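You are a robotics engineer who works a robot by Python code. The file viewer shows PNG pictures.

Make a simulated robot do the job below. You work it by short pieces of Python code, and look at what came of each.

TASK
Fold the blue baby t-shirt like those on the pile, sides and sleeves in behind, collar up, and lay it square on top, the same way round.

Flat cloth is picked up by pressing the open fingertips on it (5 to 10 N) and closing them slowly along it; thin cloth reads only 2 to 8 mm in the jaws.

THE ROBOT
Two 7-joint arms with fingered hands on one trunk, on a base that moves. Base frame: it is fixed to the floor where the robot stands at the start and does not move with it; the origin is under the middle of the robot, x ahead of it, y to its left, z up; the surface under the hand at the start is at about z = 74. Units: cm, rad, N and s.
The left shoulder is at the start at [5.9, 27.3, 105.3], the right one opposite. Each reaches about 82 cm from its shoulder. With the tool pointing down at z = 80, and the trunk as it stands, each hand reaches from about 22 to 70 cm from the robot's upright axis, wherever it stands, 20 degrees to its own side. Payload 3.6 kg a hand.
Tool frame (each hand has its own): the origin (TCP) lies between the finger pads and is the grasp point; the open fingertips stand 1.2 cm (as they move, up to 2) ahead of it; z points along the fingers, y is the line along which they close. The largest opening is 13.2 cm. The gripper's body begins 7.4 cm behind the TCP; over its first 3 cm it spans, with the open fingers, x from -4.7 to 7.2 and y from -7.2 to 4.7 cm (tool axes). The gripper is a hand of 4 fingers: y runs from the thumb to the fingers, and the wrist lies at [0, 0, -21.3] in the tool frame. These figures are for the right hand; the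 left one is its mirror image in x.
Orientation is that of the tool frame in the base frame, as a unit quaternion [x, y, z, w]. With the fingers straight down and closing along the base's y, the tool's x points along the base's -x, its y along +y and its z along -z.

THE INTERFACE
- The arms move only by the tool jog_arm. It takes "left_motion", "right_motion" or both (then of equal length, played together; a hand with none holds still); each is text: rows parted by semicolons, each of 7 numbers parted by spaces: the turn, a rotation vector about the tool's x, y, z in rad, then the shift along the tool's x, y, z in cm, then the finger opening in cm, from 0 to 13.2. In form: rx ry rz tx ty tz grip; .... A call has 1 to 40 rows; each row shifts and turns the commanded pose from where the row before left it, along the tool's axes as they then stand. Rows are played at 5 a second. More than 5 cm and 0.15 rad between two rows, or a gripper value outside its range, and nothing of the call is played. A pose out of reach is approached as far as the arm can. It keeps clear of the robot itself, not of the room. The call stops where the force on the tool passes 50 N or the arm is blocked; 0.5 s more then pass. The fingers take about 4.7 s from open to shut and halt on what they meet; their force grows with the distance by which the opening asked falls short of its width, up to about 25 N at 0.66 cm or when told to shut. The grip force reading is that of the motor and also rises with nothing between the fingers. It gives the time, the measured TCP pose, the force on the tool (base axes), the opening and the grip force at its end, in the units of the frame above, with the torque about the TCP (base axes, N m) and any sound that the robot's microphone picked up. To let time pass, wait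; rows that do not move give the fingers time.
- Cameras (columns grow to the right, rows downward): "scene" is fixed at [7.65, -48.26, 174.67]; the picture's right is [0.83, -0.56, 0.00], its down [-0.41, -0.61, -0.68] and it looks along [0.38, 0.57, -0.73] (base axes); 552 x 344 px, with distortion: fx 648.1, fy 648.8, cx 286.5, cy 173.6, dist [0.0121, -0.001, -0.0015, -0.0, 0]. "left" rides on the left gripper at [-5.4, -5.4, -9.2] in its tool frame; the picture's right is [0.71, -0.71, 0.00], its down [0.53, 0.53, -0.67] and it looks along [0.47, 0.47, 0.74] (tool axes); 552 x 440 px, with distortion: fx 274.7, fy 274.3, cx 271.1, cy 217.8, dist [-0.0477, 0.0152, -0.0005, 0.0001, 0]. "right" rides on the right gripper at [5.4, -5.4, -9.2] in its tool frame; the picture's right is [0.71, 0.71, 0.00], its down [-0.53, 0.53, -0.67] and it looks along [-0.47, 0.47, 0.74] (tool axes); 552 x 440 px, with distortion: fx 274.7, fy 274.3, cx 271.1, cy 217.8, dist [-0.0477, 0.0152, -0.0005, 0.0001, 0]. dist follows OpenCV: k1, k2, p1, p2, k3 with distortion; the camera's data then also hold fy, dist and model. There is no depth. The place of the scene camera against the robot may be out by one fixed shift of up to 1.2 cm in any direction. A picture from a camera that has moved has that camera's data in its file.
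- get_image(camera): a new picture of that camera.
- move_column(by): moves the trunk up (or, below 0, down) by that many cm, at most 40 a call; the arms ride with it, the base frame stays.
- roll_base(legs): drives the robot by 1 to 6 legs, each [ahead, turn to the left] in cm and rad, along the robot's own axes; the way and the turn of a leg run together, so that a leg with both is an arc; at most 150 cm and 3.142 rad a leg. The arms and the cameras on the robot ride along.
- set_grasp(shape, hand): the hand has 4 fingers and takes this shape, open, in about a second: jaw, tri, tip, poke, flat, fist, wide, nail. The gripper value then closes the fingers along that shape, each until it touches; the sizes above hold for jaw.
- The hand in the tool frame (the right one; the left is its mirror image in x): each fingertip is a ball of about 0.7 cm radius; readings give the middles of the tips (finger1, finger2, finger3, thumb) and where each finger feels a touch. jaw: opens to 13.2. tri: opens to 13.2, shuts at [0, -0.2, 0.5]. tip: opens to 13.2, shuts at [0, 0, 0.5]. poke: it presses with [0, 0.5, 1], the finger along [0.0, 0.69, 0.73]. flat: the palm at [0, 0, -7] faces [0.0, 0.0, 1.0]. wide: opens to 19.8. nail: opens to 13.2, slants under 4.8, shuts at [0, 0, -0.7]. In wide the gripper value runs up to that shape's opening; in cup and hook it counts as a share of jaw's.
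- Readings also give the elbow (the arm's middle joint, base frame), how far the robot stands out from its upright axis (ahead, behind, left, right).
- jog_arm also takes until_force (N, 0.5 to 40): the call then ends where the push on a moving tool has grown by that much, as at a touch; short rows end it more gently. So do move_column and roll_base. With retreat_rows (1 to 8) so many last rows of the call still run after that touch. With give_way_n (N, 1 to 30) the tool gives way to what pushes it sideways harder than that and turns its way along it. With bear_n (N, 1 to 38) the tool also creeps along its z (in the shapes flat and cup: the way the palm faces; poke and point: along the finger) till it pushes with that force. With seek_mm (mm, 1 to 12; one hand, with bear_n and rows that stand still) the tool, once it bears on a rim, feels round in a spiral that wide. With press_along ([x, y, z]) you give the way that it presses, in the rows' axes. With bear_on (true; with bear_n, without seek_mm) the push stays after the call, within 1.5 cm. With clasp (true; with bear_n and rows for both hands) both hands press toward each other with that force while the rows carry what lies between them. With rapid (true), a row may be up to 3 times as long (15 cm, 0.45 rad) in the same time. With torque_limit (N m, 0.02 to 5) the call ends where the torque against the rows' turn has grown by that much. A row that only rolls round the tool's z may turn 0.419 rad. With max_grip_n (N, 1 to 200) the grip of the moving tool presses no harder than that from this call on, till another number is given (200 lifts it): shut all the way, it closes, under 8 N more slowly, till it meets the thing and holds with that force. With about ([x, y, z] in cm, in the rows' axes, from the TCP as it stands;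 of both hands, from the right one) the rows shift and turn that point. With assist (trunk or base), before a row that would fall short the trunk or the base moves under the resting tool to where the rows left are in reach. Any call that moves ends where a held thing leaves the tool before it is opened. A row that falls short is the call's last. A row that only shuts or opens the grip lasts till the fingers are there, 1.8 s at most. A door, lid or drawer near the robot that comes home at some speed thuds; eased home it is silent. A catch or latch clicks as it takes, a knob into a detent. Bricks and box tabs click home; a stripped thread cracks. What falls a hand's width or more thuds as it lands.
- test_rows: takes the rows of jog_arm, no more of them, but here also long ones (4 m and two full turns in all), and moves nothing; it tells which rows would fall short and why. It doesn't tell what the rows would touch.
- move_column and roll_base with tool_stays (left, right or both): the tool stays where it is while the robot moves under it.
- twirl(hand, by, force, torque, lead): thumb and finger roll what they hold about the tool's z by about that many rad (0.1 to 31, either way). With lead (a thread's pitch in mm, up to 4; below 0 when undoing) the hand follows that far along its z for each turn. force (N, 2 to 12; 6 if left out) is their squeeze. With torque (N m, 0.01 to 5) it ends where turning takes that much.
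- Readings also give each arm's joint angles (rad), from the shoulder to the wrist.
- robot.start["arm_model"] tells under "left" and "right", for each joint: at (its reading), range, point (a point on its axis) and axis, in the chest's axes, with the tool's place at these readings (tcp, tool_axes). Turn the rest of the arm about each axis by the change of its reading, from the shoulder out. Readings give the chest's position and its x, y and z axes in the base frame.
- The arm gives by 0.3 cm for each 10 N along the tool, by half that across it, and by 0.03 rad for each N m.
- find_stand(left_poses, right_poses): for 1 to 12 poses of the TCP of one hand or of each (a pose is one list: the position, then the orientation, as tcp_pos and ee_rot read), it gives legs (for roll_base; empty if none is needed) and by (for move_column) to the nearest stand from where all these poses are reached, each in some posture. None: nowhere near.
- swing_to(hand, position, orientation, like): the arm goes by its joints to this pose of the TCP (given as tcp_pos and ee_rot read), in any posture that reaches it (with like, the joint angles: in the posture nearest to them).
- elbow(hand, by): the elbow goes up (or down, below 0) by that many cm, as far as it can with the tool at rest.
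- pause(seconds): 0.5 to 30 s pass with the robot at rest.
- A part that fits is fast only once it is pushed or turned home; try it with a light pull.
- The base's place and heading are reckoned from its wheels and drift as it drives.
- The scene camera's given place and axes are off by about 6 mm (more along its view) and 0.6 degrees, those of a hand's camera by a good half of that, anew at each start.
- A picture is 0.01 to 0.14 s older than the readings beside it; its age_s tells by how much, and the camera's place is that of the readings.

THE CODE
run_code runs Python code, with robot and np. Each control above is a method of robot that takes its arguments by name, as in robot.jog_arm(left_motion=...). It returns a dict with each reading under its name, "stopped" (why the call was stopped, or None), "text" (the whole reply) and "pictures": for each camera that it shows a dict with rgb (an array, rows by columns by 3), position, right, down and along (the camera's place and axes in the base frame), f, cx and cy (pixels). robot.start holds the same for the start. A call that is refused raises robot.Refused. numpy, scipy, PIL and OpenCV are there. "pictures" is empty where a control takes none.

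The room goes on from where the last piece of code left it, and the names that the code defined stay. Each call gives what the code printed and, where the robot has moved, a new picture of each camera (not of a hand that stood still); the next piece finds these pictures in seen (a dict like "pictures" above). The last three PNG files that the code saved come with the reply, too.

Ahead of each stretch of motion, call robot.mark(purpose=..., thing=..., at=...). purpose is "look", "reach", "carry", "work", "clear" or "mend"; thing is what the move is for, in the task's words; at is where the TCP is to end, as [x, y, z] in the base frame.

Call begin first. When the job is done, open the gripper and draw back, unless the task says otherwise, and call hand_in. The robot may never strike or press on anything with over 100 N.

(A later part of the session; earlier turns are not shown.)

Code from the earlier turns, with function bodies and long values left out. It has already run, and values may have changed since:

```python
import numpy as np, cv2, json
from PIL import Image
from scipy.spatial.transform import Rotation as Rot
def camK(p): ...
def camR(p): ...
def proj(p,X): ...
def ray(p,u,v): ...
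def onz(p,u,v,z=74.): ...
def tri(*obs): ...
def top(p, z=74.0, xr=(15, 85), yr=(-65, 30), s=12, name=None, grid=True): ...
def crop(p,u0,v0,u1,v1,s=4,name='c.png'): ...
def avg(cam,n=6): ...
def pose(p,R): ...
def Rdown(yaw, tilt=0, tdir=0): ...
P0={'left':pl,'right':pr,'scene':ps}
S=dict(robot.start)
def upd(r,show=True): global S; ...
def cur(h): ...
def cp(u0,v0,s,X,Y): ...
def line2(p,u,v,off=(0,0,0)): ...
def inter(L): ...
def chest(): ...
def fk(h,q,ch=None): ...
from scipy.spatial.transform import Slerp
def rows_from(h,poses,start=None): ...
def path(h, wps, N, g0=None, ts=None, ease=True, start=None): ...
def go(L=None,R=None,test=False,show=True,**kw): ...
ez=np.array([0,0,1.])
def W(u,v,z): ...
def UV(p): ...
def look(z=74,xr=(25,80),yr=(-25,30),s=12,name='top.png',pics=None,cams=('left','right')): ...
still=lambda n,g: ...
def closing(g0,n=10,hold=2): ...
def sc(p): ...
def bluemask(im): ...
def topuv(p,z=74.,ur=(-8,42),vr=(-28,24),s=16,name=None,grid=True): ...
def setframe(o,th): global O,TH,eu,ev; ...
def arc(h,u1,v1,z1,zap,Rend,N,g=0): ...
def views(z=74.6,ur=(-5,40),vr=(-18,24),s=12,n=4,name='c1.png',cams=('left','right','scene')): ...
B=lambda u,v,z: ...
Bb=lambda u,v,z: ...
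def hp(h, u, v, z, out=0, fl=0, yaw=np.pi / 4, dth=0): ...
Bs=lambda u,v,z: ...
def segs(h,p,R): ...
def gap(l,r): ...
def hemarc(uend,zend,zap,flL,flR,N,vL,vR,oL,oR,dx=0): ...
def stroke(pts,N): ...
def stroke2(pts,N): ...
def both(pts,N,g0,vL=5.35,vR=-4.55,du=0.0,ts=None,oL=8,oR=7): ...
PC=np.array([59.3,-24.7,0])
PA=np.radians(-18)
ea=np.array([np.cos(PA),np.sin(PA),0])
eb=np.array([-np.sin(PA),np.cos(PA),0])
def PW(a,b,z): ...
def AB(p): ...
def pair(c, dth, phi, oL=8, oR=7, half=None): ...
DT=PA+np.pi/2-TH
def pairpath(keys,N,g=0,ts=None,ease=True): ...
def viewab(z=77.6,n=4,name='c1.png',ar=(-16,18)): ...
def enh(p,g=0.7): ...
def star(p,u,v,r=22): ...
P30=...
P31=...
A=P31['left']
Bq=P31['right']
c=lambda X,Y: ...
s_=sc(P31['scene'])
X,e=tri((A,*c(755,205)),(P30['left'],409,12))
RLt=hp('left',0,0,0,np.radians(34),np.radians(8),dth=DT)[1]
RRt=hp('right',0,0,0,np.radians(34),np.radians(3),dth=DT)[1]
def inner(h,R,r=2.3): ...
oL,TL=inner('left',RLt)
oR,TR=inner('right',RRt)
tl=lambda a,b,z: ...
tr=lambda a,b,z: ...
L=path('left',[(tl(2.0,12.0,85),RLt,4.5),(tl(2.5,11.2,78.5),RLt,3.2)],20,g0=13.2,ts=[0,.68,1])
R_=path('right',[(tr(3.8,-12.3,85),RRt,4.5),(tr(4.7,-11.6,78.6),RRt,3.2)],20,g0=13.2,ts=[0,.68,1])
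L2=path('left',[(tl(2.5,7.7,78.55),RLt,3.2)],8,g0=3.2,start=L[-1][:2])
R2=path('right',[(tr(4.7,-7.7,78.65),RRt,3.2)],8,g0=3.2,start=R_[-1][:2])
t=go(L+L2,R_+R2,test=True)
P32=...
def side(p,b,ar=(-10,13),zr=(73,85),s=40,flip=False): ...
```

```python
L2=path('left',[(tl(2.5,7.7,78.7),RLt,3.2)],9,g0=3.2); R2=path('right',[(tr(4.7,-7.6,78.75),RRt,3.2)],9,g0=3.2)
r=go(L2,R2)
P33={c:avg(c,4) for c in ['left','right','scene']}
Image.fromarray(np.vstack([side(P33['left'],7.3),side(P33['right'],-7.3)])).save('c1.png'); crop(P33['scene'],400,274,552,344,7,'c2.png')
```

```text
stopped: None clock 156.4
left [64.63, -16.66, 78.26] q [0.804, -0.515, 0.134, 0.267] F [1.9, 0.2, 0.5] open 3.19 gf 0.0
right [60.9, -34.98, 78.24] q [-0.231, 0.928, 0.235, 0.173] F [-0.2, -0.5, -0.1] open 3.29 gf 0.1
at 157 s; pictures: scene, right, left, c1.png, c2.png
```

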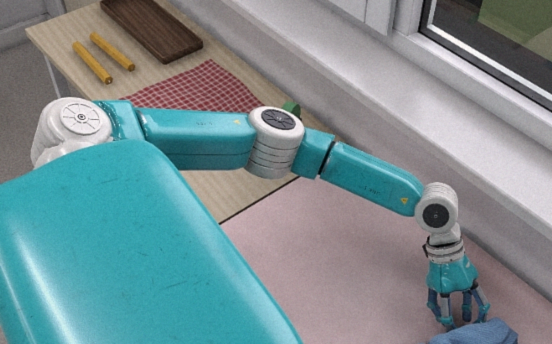

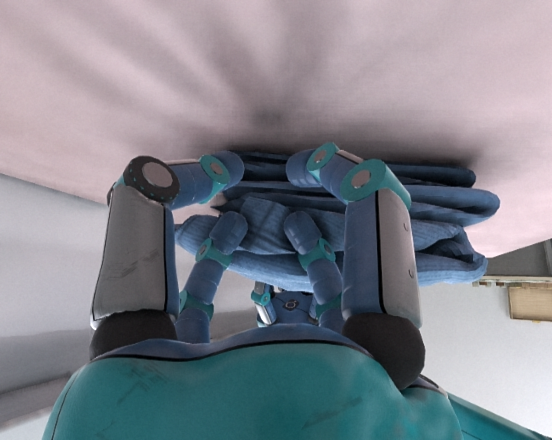

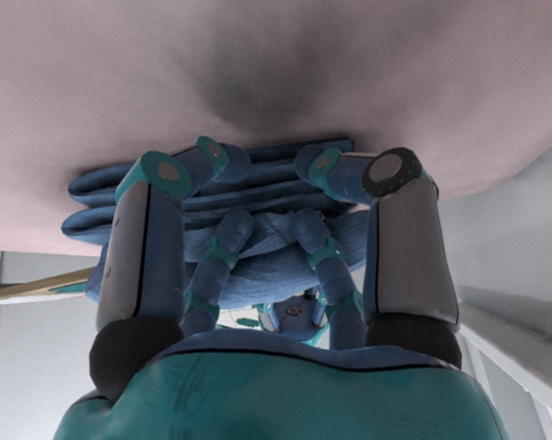

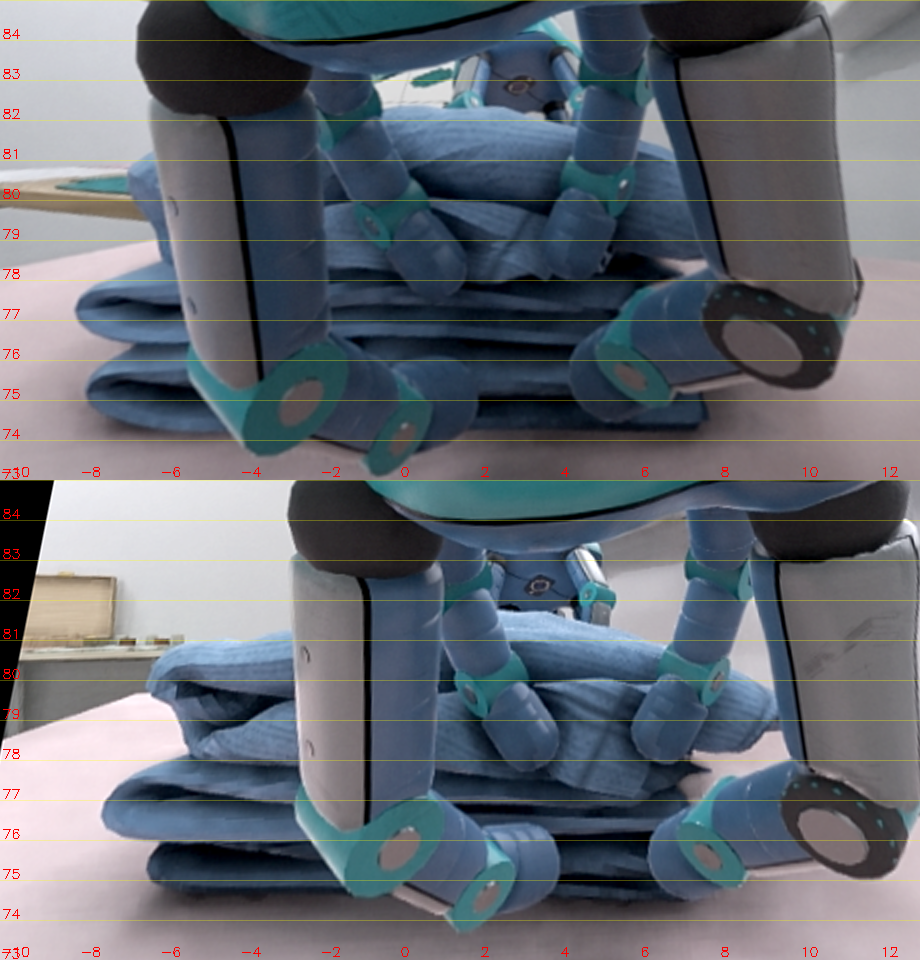

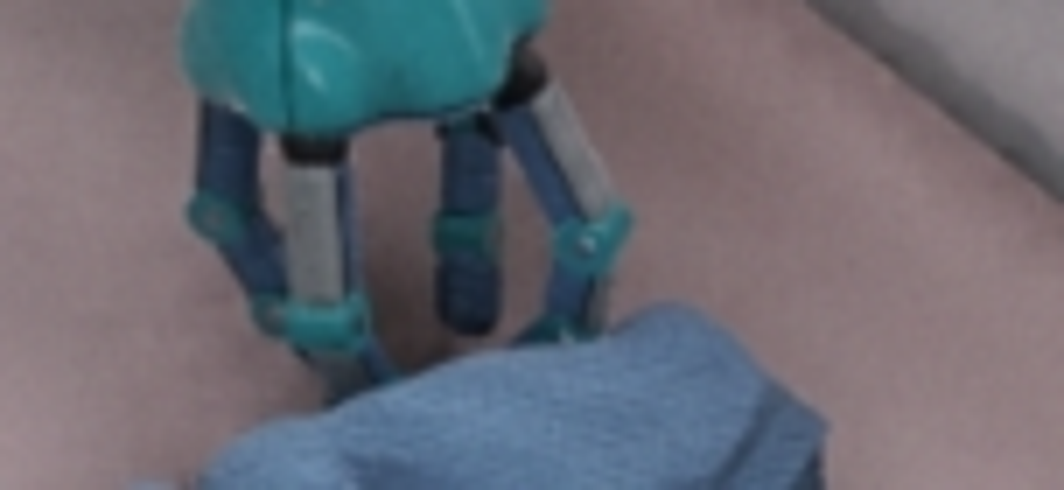

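```python
lf,rf=pair(PW(-2,0,95),DT,0,oL=0,oR=0,half=11.5)
L=path('left',[(tl(2.4,10.5,79.6),RLt,3.2),(tl(1.2,11.5,86),Slerp([0,1],Rot.from_matrix([RLt,lf[1]]))([.35]).as_matrix()[0],5.0),(*lf,13.2)],20,g0=3.2,ts=[0,.25,.5,1])
R_=path('right',[(tr(4.6,-10.5,79.6),RRt,3.2),(tr(3,-11.5,86),Slerp([0,1],Rot.from_matrix([RRt,rf[1]]))([.35]).as_matrix()[0],5.0),(*rf,13.2)],20,g0=3.2,ts=[0,.25,.5,1])
t=go(L,R_,test=True)
if 'every row' in t['text']:
    robot.mark(purpose='clear',thing='blue baby t-shirt: hands off the pile',at=list(map(float,L[-1][0])))
    r=go(L,R_)
    P34=viewab(z=79,n=6)
    crop(P34['left'],120,50,420,320,3,'c2.png'); crop(P34['right'],120,50,420,320,3,'c3.png')
```

```text
every row is in reach
left fingertips at the last pose, as now bent (base frame): [[60.0, -11.1, 94.5], [59.1, -14.2, 94.5], [62.1, -15.2, 94.5], [63.1, -12.1, 94.5]]
right fingertips at the last pose, as now bent (base frame): [[51.7, -36.0, 94.5], [52.8, -32.9, 94.5], [55.9, -33.9, 94.5], [54.8, -37.0, 94.5]]
stopped: None clock 161.7
left [61.06, -13.15, 94.97] q [0.853, -0.522, -0.003, -0.001] F [-0.3, -0.2, 0.2] open 13.21 gf 0.1
right [53.84, -34.99, 94.97] q [-0.232, 0.973, 0.002, 0.001] F [0.0, -0.4, -0.2] open 13.17 gf 0.0
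at 162 s; pictures: scene, right, left, c1.png, c2.png, c3.png
```

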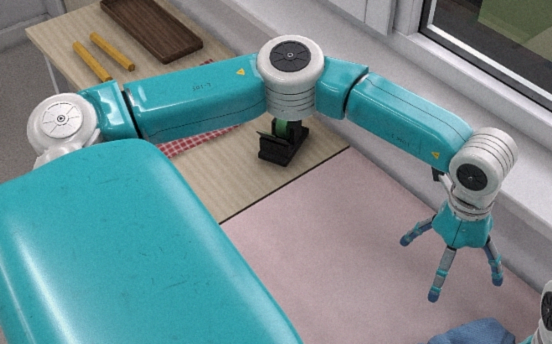

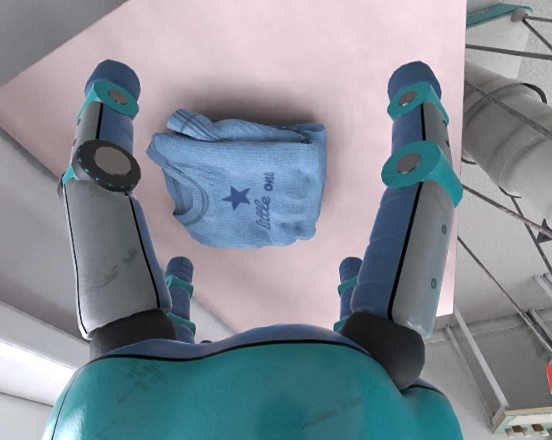

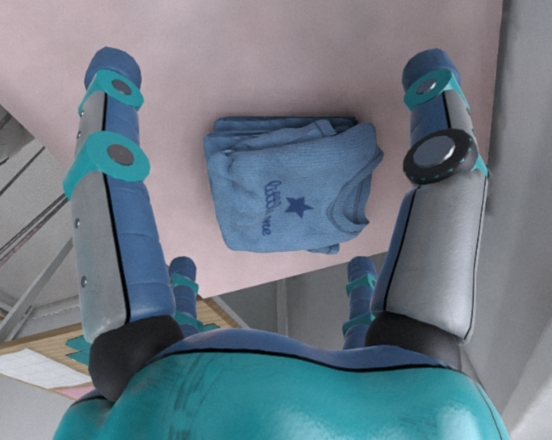

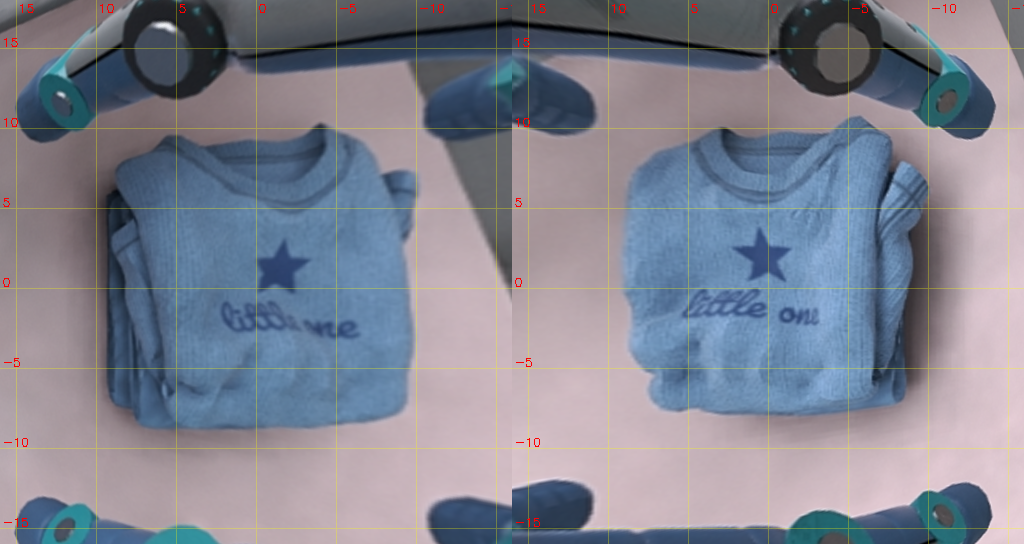

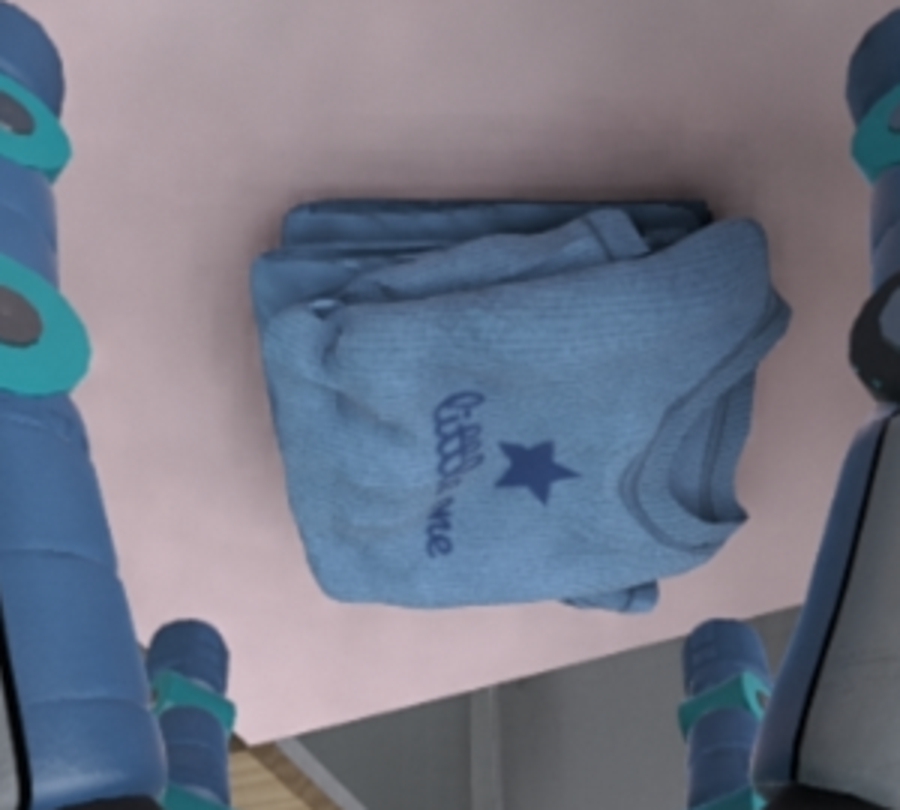

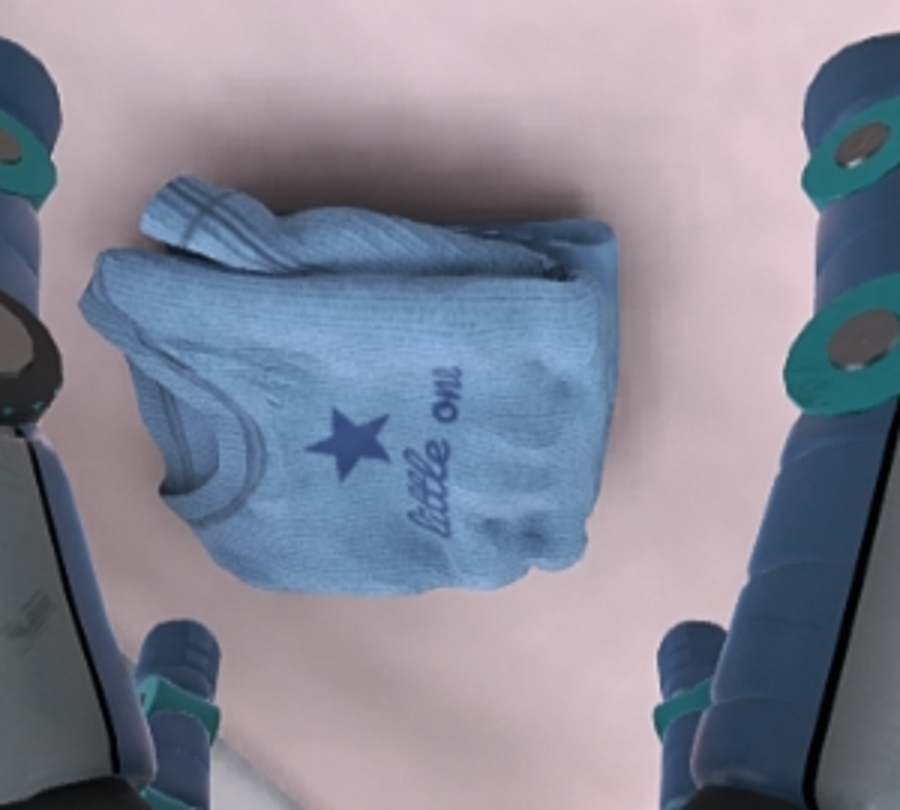

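```python
A=P34['left'];Bq=P34['right']
for nm,a,b in [('hemR tip',(657,600),(150,205)),('hem seam',(632,605),(195,215))]:
    X,e=tri((A,*c(*a)),(Bq,*c(*b))); print(nm,AB(X),np.round(e,2))
robot.mark(purpose='mend',thing='blue baby t-shirt: tuck the right hem corner in',at=list(map(float,PW(5.6,-5.5,79))))
r=upd(robot.set_grasp(shape='poke',hand='right')); print(S['right_fingertips'],S['right_opening'],S['right_joint angles'])
```

```text
hemR tip [ 7.37 -9.19 79.04] [0.03 0.03]
hem seam [ 6.01 -9.01 79.47] [0.09 0.09]
stopped: None clock 163.3
left [61.07, -13.11, 94.97] q [0.853, -0.522, -0.002, 0.0] F [-0.2, 0.0, 0.2] open 13.21 gf 0.1
right [53.85, -34.98, 94.97] q [-0.232, 0.973, 0.002, 0.001] F [-0.2, -0.2, -0.3] open 0.0 gf 0.0
[[1.73, 0.0, -2.4], [0.06, 1.75, -2.62], [-1.77, 0.02, -2.56], [0.02, 0.43, 0.4]] 0.0 [2.105, 1.267, -2.162, 2.079, 1.918, -1.038, -1.101]
at 163 s; pictures: scene, right
```

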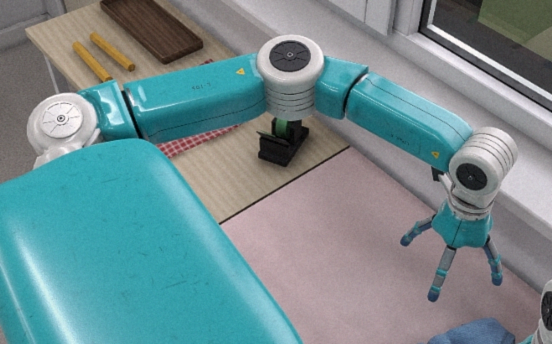

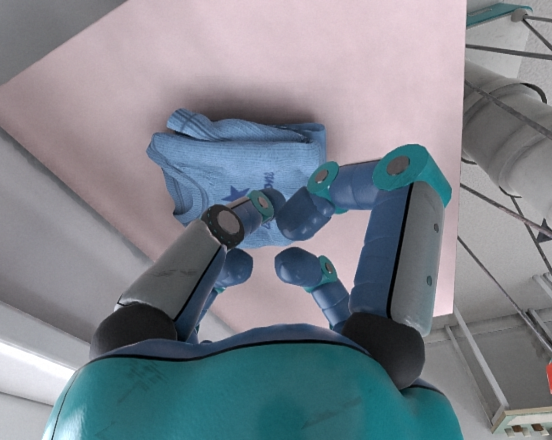

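```python
bear=PA+np.pi/2+np.radians(10)
Rp=Rdown(bear,np.radians(43),bear); tipo=Rp@np.array([0.02,0.43,0.4])
tp=lambda a,b,z: PW(a,b,z)-tipo
dirp=np.array([np.cos(bear),np.sin(bear),0]); print(dirp@ea,dirp@eb,Rp@np.array([0,.69,.73]))
R_=path('right',[(tp(6.2,-12.5,84),Rp,0),(tp(6.9,-11.2,78.65),Rp,0)],14,g0=0,ts=[0,.65,1])
R2=path('right',[(tp(5.85,-5.4,78.75),Rp,0)],10,g0=0,start=R_[-1][:2])
t=go(None,R_+R2,test=True)
print(min(gap((*cur('left'),),b) for b in R_+R2))
if 'every row' in t['text']:
    r=go(None,R_)
    P35={c:avg(c,4) for c in ['left','right']}
    Image.fromarray(side(P35['right'],-9.3)).save('c1.png'); crop(P35['left'],120,50,420,320,3,'c2.png')
```

```text
-0.17364817766693033 0.984807753012208 [ 0.14  0.99 -0.06]
every row is in reach
right fingertips at the last pose, as now bent (base frame): [[61.2, -33.6, 80.5], [63.1, -32.8, 81.8], [64.7, -34.2, 80.6], [63.2, -31.7, 78.7]]
13.973297436235462
stopped: None clock 166.5
left [61.07, -13.12, 94.99] q [0.853, -0.522, -0.002, 0.0] F [0.1, 0.1, -0.2] open 13.21 gf 0.0
right [62.29, -38.1, 78.66] q [0.064, 0.929, 0.364, 0.025] F [0.2, -0.1, -0.3] open 0.0 gf 0.1
at 167 s; pictures: scene, right, c1.png, c2.png
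```

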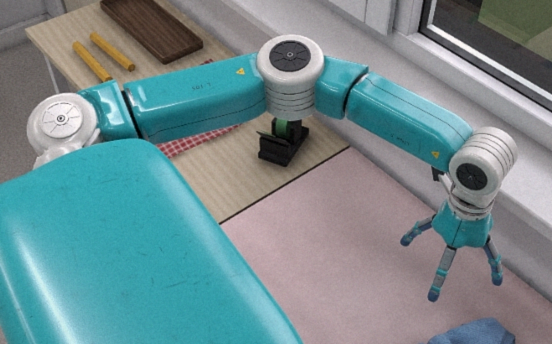

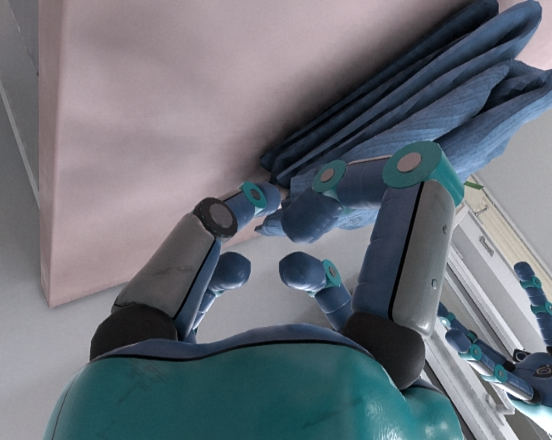

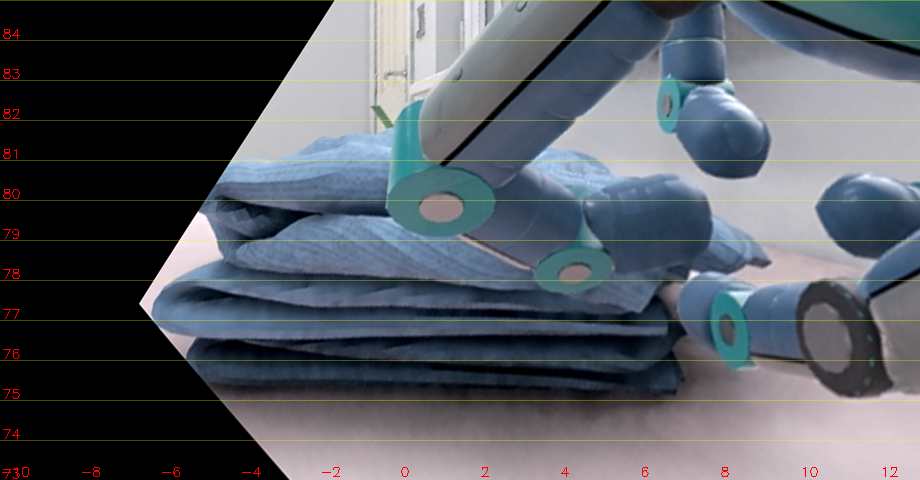

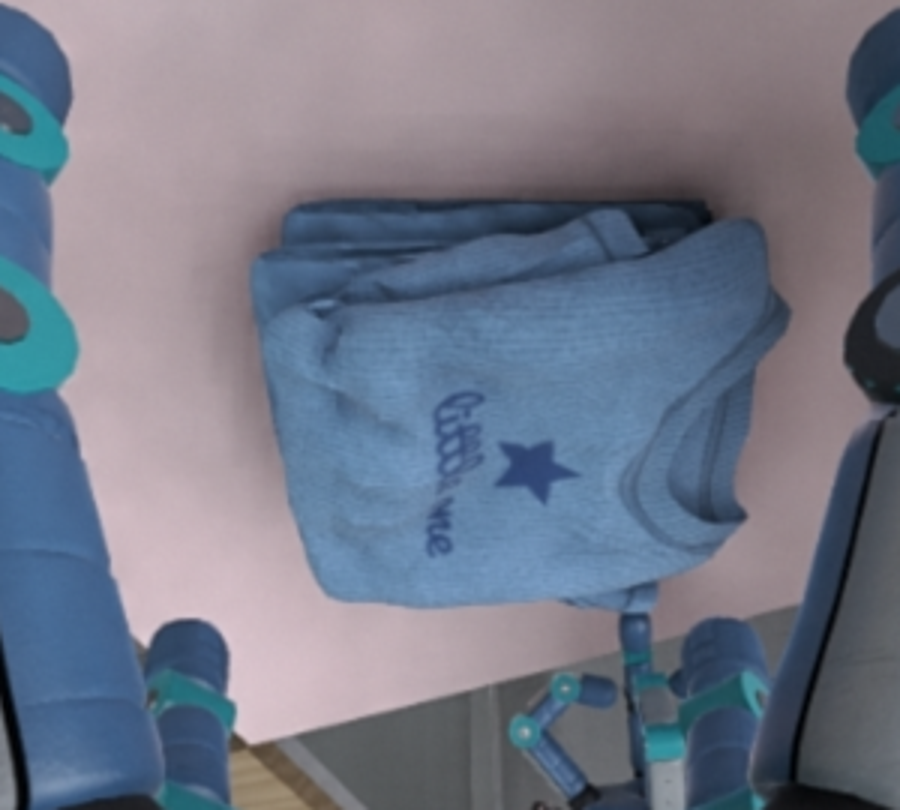

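```python
R2=path('right',[(tp(6.6,-10.2,78.0),Rp,0),(tp(6.35,-8.7,78.1),Rp,0),(tp(6.1,-7.4,78.6),Rp,0),(tp(5.75,-5.3,78.8),Rp,0)],13,g0=0)
r=go(None,R2)
P36={c:avg(c,4) for c in ['left','right']}
Image.fromarray(side(P36['right'],-7.3)).save('c1.png'); crop(P36['left'],120,50,420,320,3,'c2.png')
```

```text
stopped: None clock 169.4
left [61.07, -13.11, 94.96] q [0.853, -0.522, -0.002, 0.001] F [0.0, -0.1, -0.5] open 13.21 gf 0.0
right [63.07, -32.12, 78.83] q [0.067, 0.928, 0.366, 0.028] F [0.1, -0.5, -0.4] open 0.0 gf 0.0
at 170 s; pictures: scene, right, c1.png, c2.png
```

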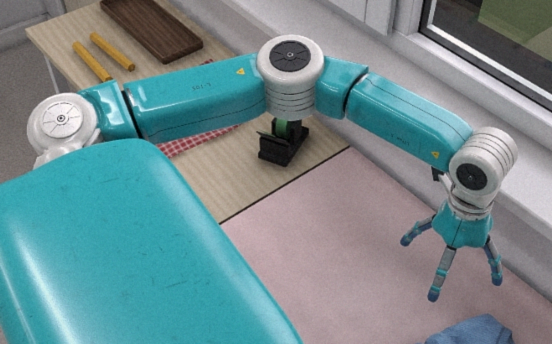

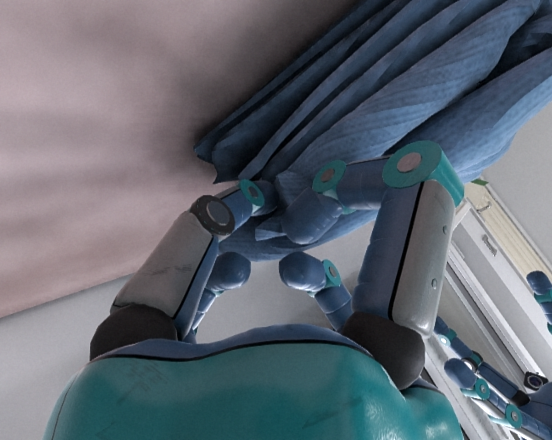

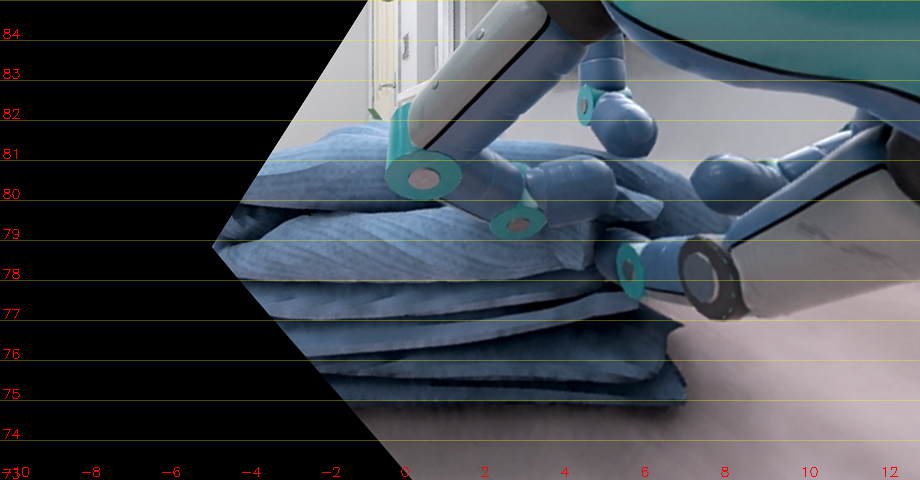

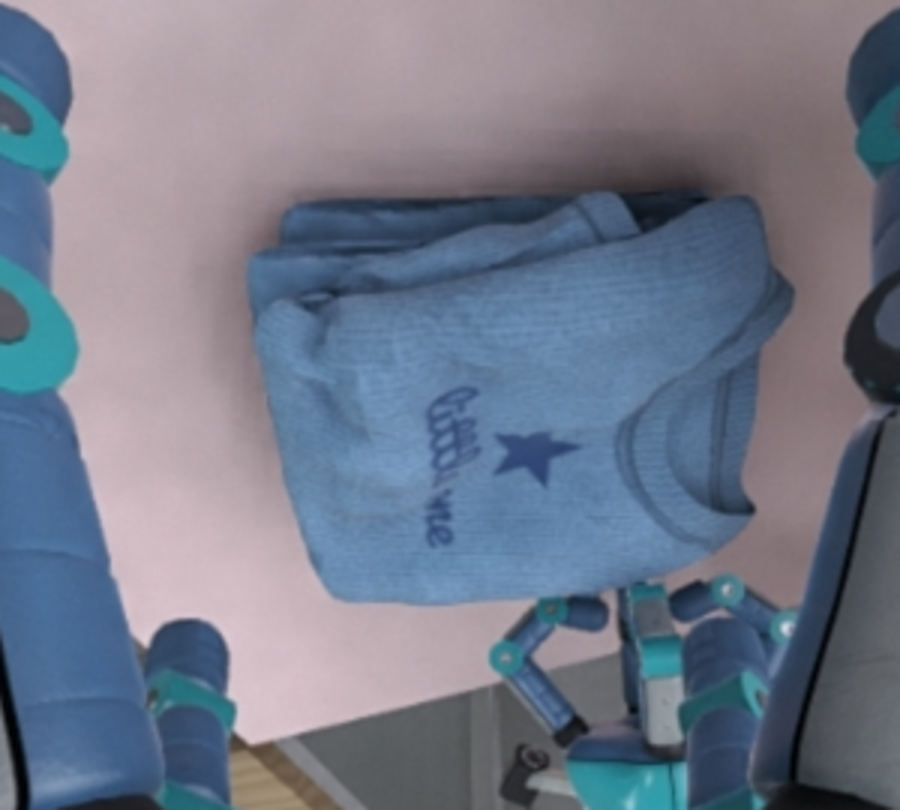

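```python
Ra=path('right',[(tp(7.2,-7.4,78.6),Rp,0),(tp(8.6,-10.8,78.4),Rp,0)],7,g0=0)
Rb_=path('right',[(tp(6,-13,84),Rp,0),(*rf,0)],13,g0=0,start=Ra[-1][:2],ts=[0,.3,1])
t=go(None,Ra+Rb_,test=True)
if 'every row' in t['text']:
    robot.mark(purpose='clear',thing='blue baby t-shirt: hands off the pile',at=list(map(float,rf[0])))
    r=go(None,Ra+Rb_)
    P37=viewab(z=79,n=6)
    crop(P37['left'],120,50,420,320,3,'c2.png'); crop(P37['right'],120,50,420,320,3,'c3.png')
```

```text
every row is in reach
right fingertips at the last pose, as now bent (base frame): [[52.2, -36.0, 97.7], [53.1, -33.3, 97.7], [55.6, -34.2, 97.7], [54.0, -35.1, 94.5]]
stopped: None clock 174.2
left [61.06, -13.1, 94.97] q [0.853, -0.523, -0.002, 0.0] F [0.3, -0.1, 0.4] open 13.21 gf 0.2
right [53.94, -35.07, 95.06] q [-0.237, 0.972, 0.0, -0.002] F [0.1, 0.1, -0.2] open 0.0 gf 0.1
at 174 s; pictures: scene, right, c1.png, c2.png, c3.png
```

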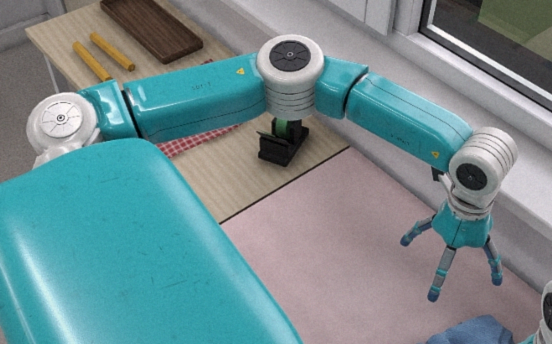

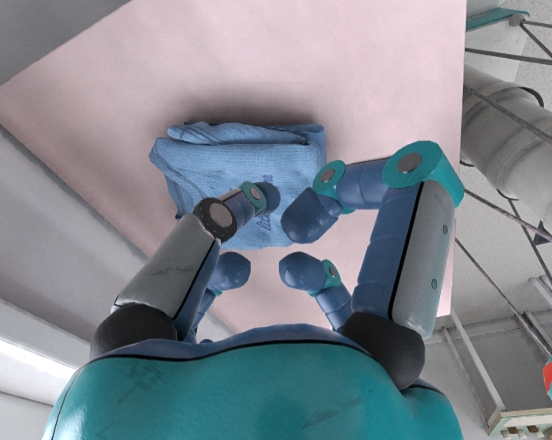

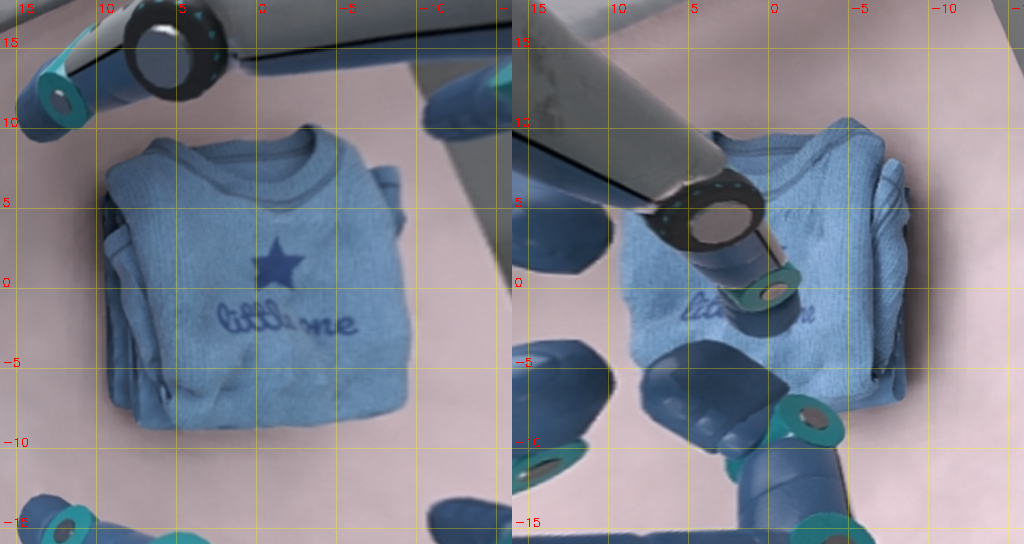

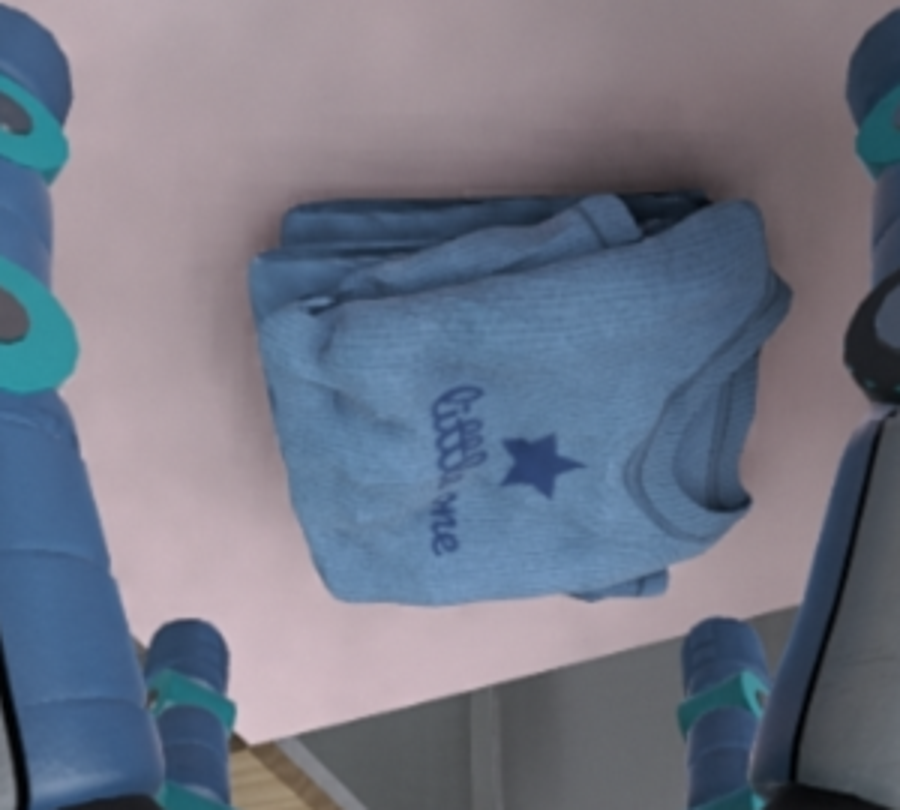

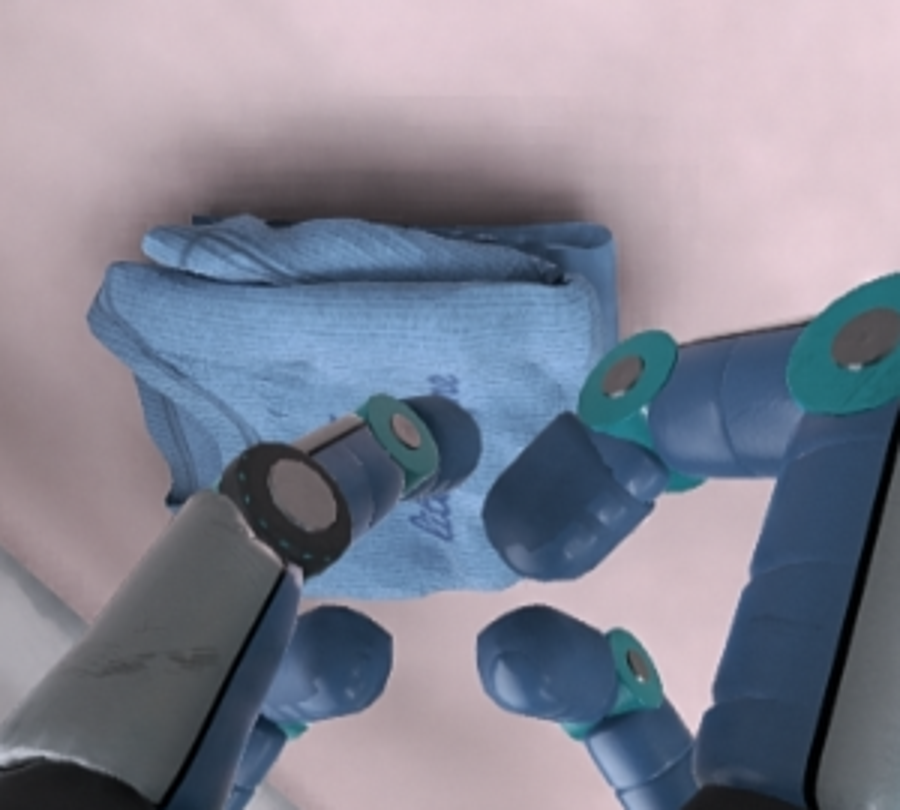

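```python
r=upd(robot.set_grasp(shape='jaw',hand='right'))
P38=viewab(z=79,n=6); A=P38['left'];Bq=P38['right']
crop(Bq,120,50,420,320,3,'c3.png')
sl=star(A,298,205,14); sr=star(Bq,238,198,14)
X,e=tri((A,*sl),(Bq,*sr)); print('star',AB(X),np.round(e,2))
print('left edge',[AB(onz(A,*c(X,Y),z)) for X,Y,z in [(745,202,78.4),(610,196,78.4),(300,300,79.8)]],'pile left',[AB(onz(A,*c(X,Y),74.6)) for X,Y in [(295,203),(700,192)]])
print('right edge',[AB(onz(Bq,*c(X,Y),z)) for X,Y,z in [(245,216,78.3),(340,219,78.6),(148,235,79),(580,280,80.2)]])
Image.fromarray(np.hstack([P0['scene']['rgb'],P38['scene']['rgb']])).save('c2.png')
```

```text
stopped: None clock 175.1
left [61.07, -13.11, 94.97] q [0.853, -0.522, -0.002, 0.0] F [0.3, -0.2, 0.4] open 13.21 gf 0.1
right [53.96, -35.09, 95.05] q [-0.236, 0.972, 0.0, -0.002] F [0.2, 0.0, -0.2] open 13.0 gf 0.1
star [ 1.3  -0.07 80.11] [0.53 0.53]
left edge [array([ 7.27,  9.06, 78.4 ]), array([ 2.94,  9.2 , 78.4 ]), array([-7.01,  6.27, 79.8 ])] pile left [array([-7.82,  7.43, 74.6 ]), array([ 6.89,  7.92, 74.6 ])]
right edge [array([ 4.76, -8.54, 78.3 ]), array([ 1.65, -8.55, 78.6 ]), array([ 7.81, -8.21, 79.  ]), array([-5.98, -7.26, 80.2 ])]
at 175 s; pictures: scene, right, c1.png, c3.png, c2.png
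```

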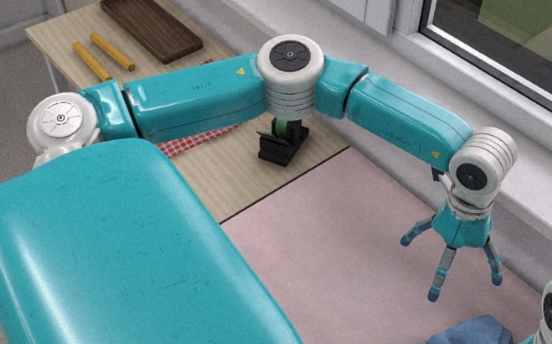

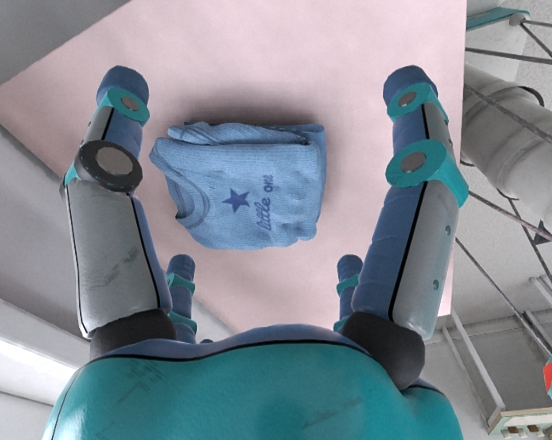

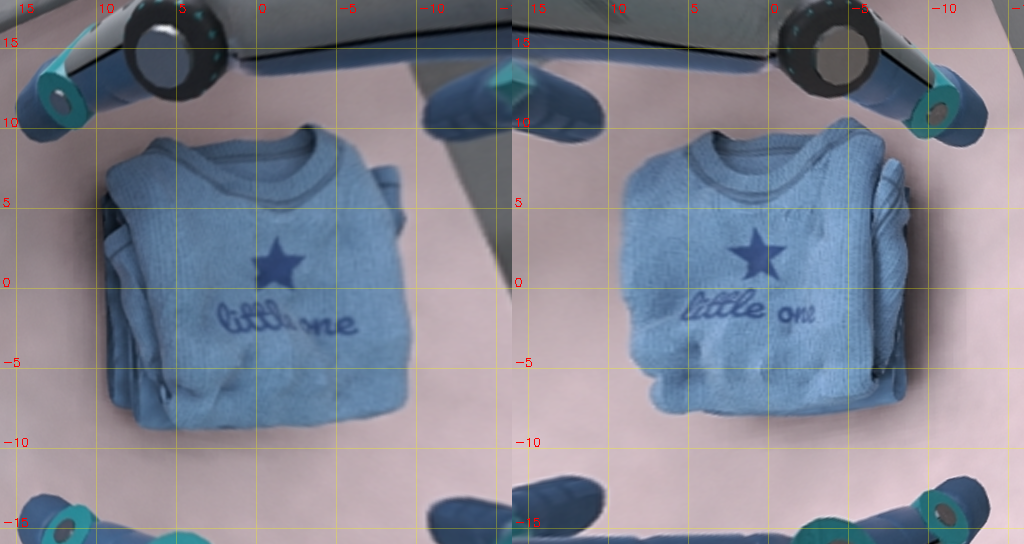

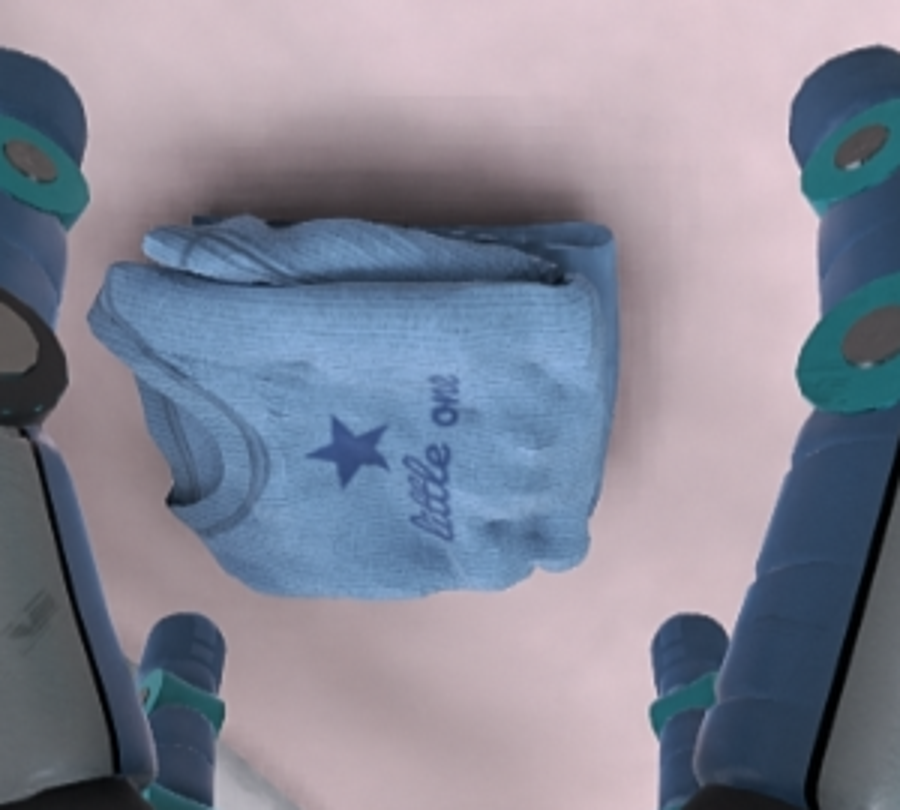

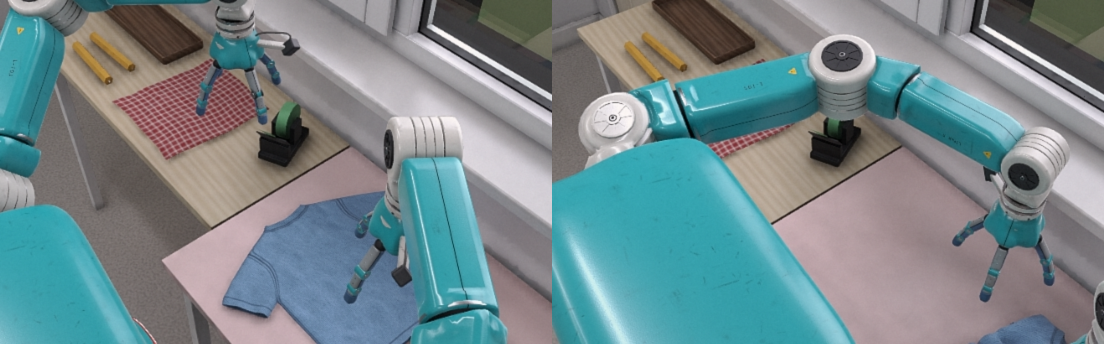

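Request:
hand_in()

```text
Handed in.
```

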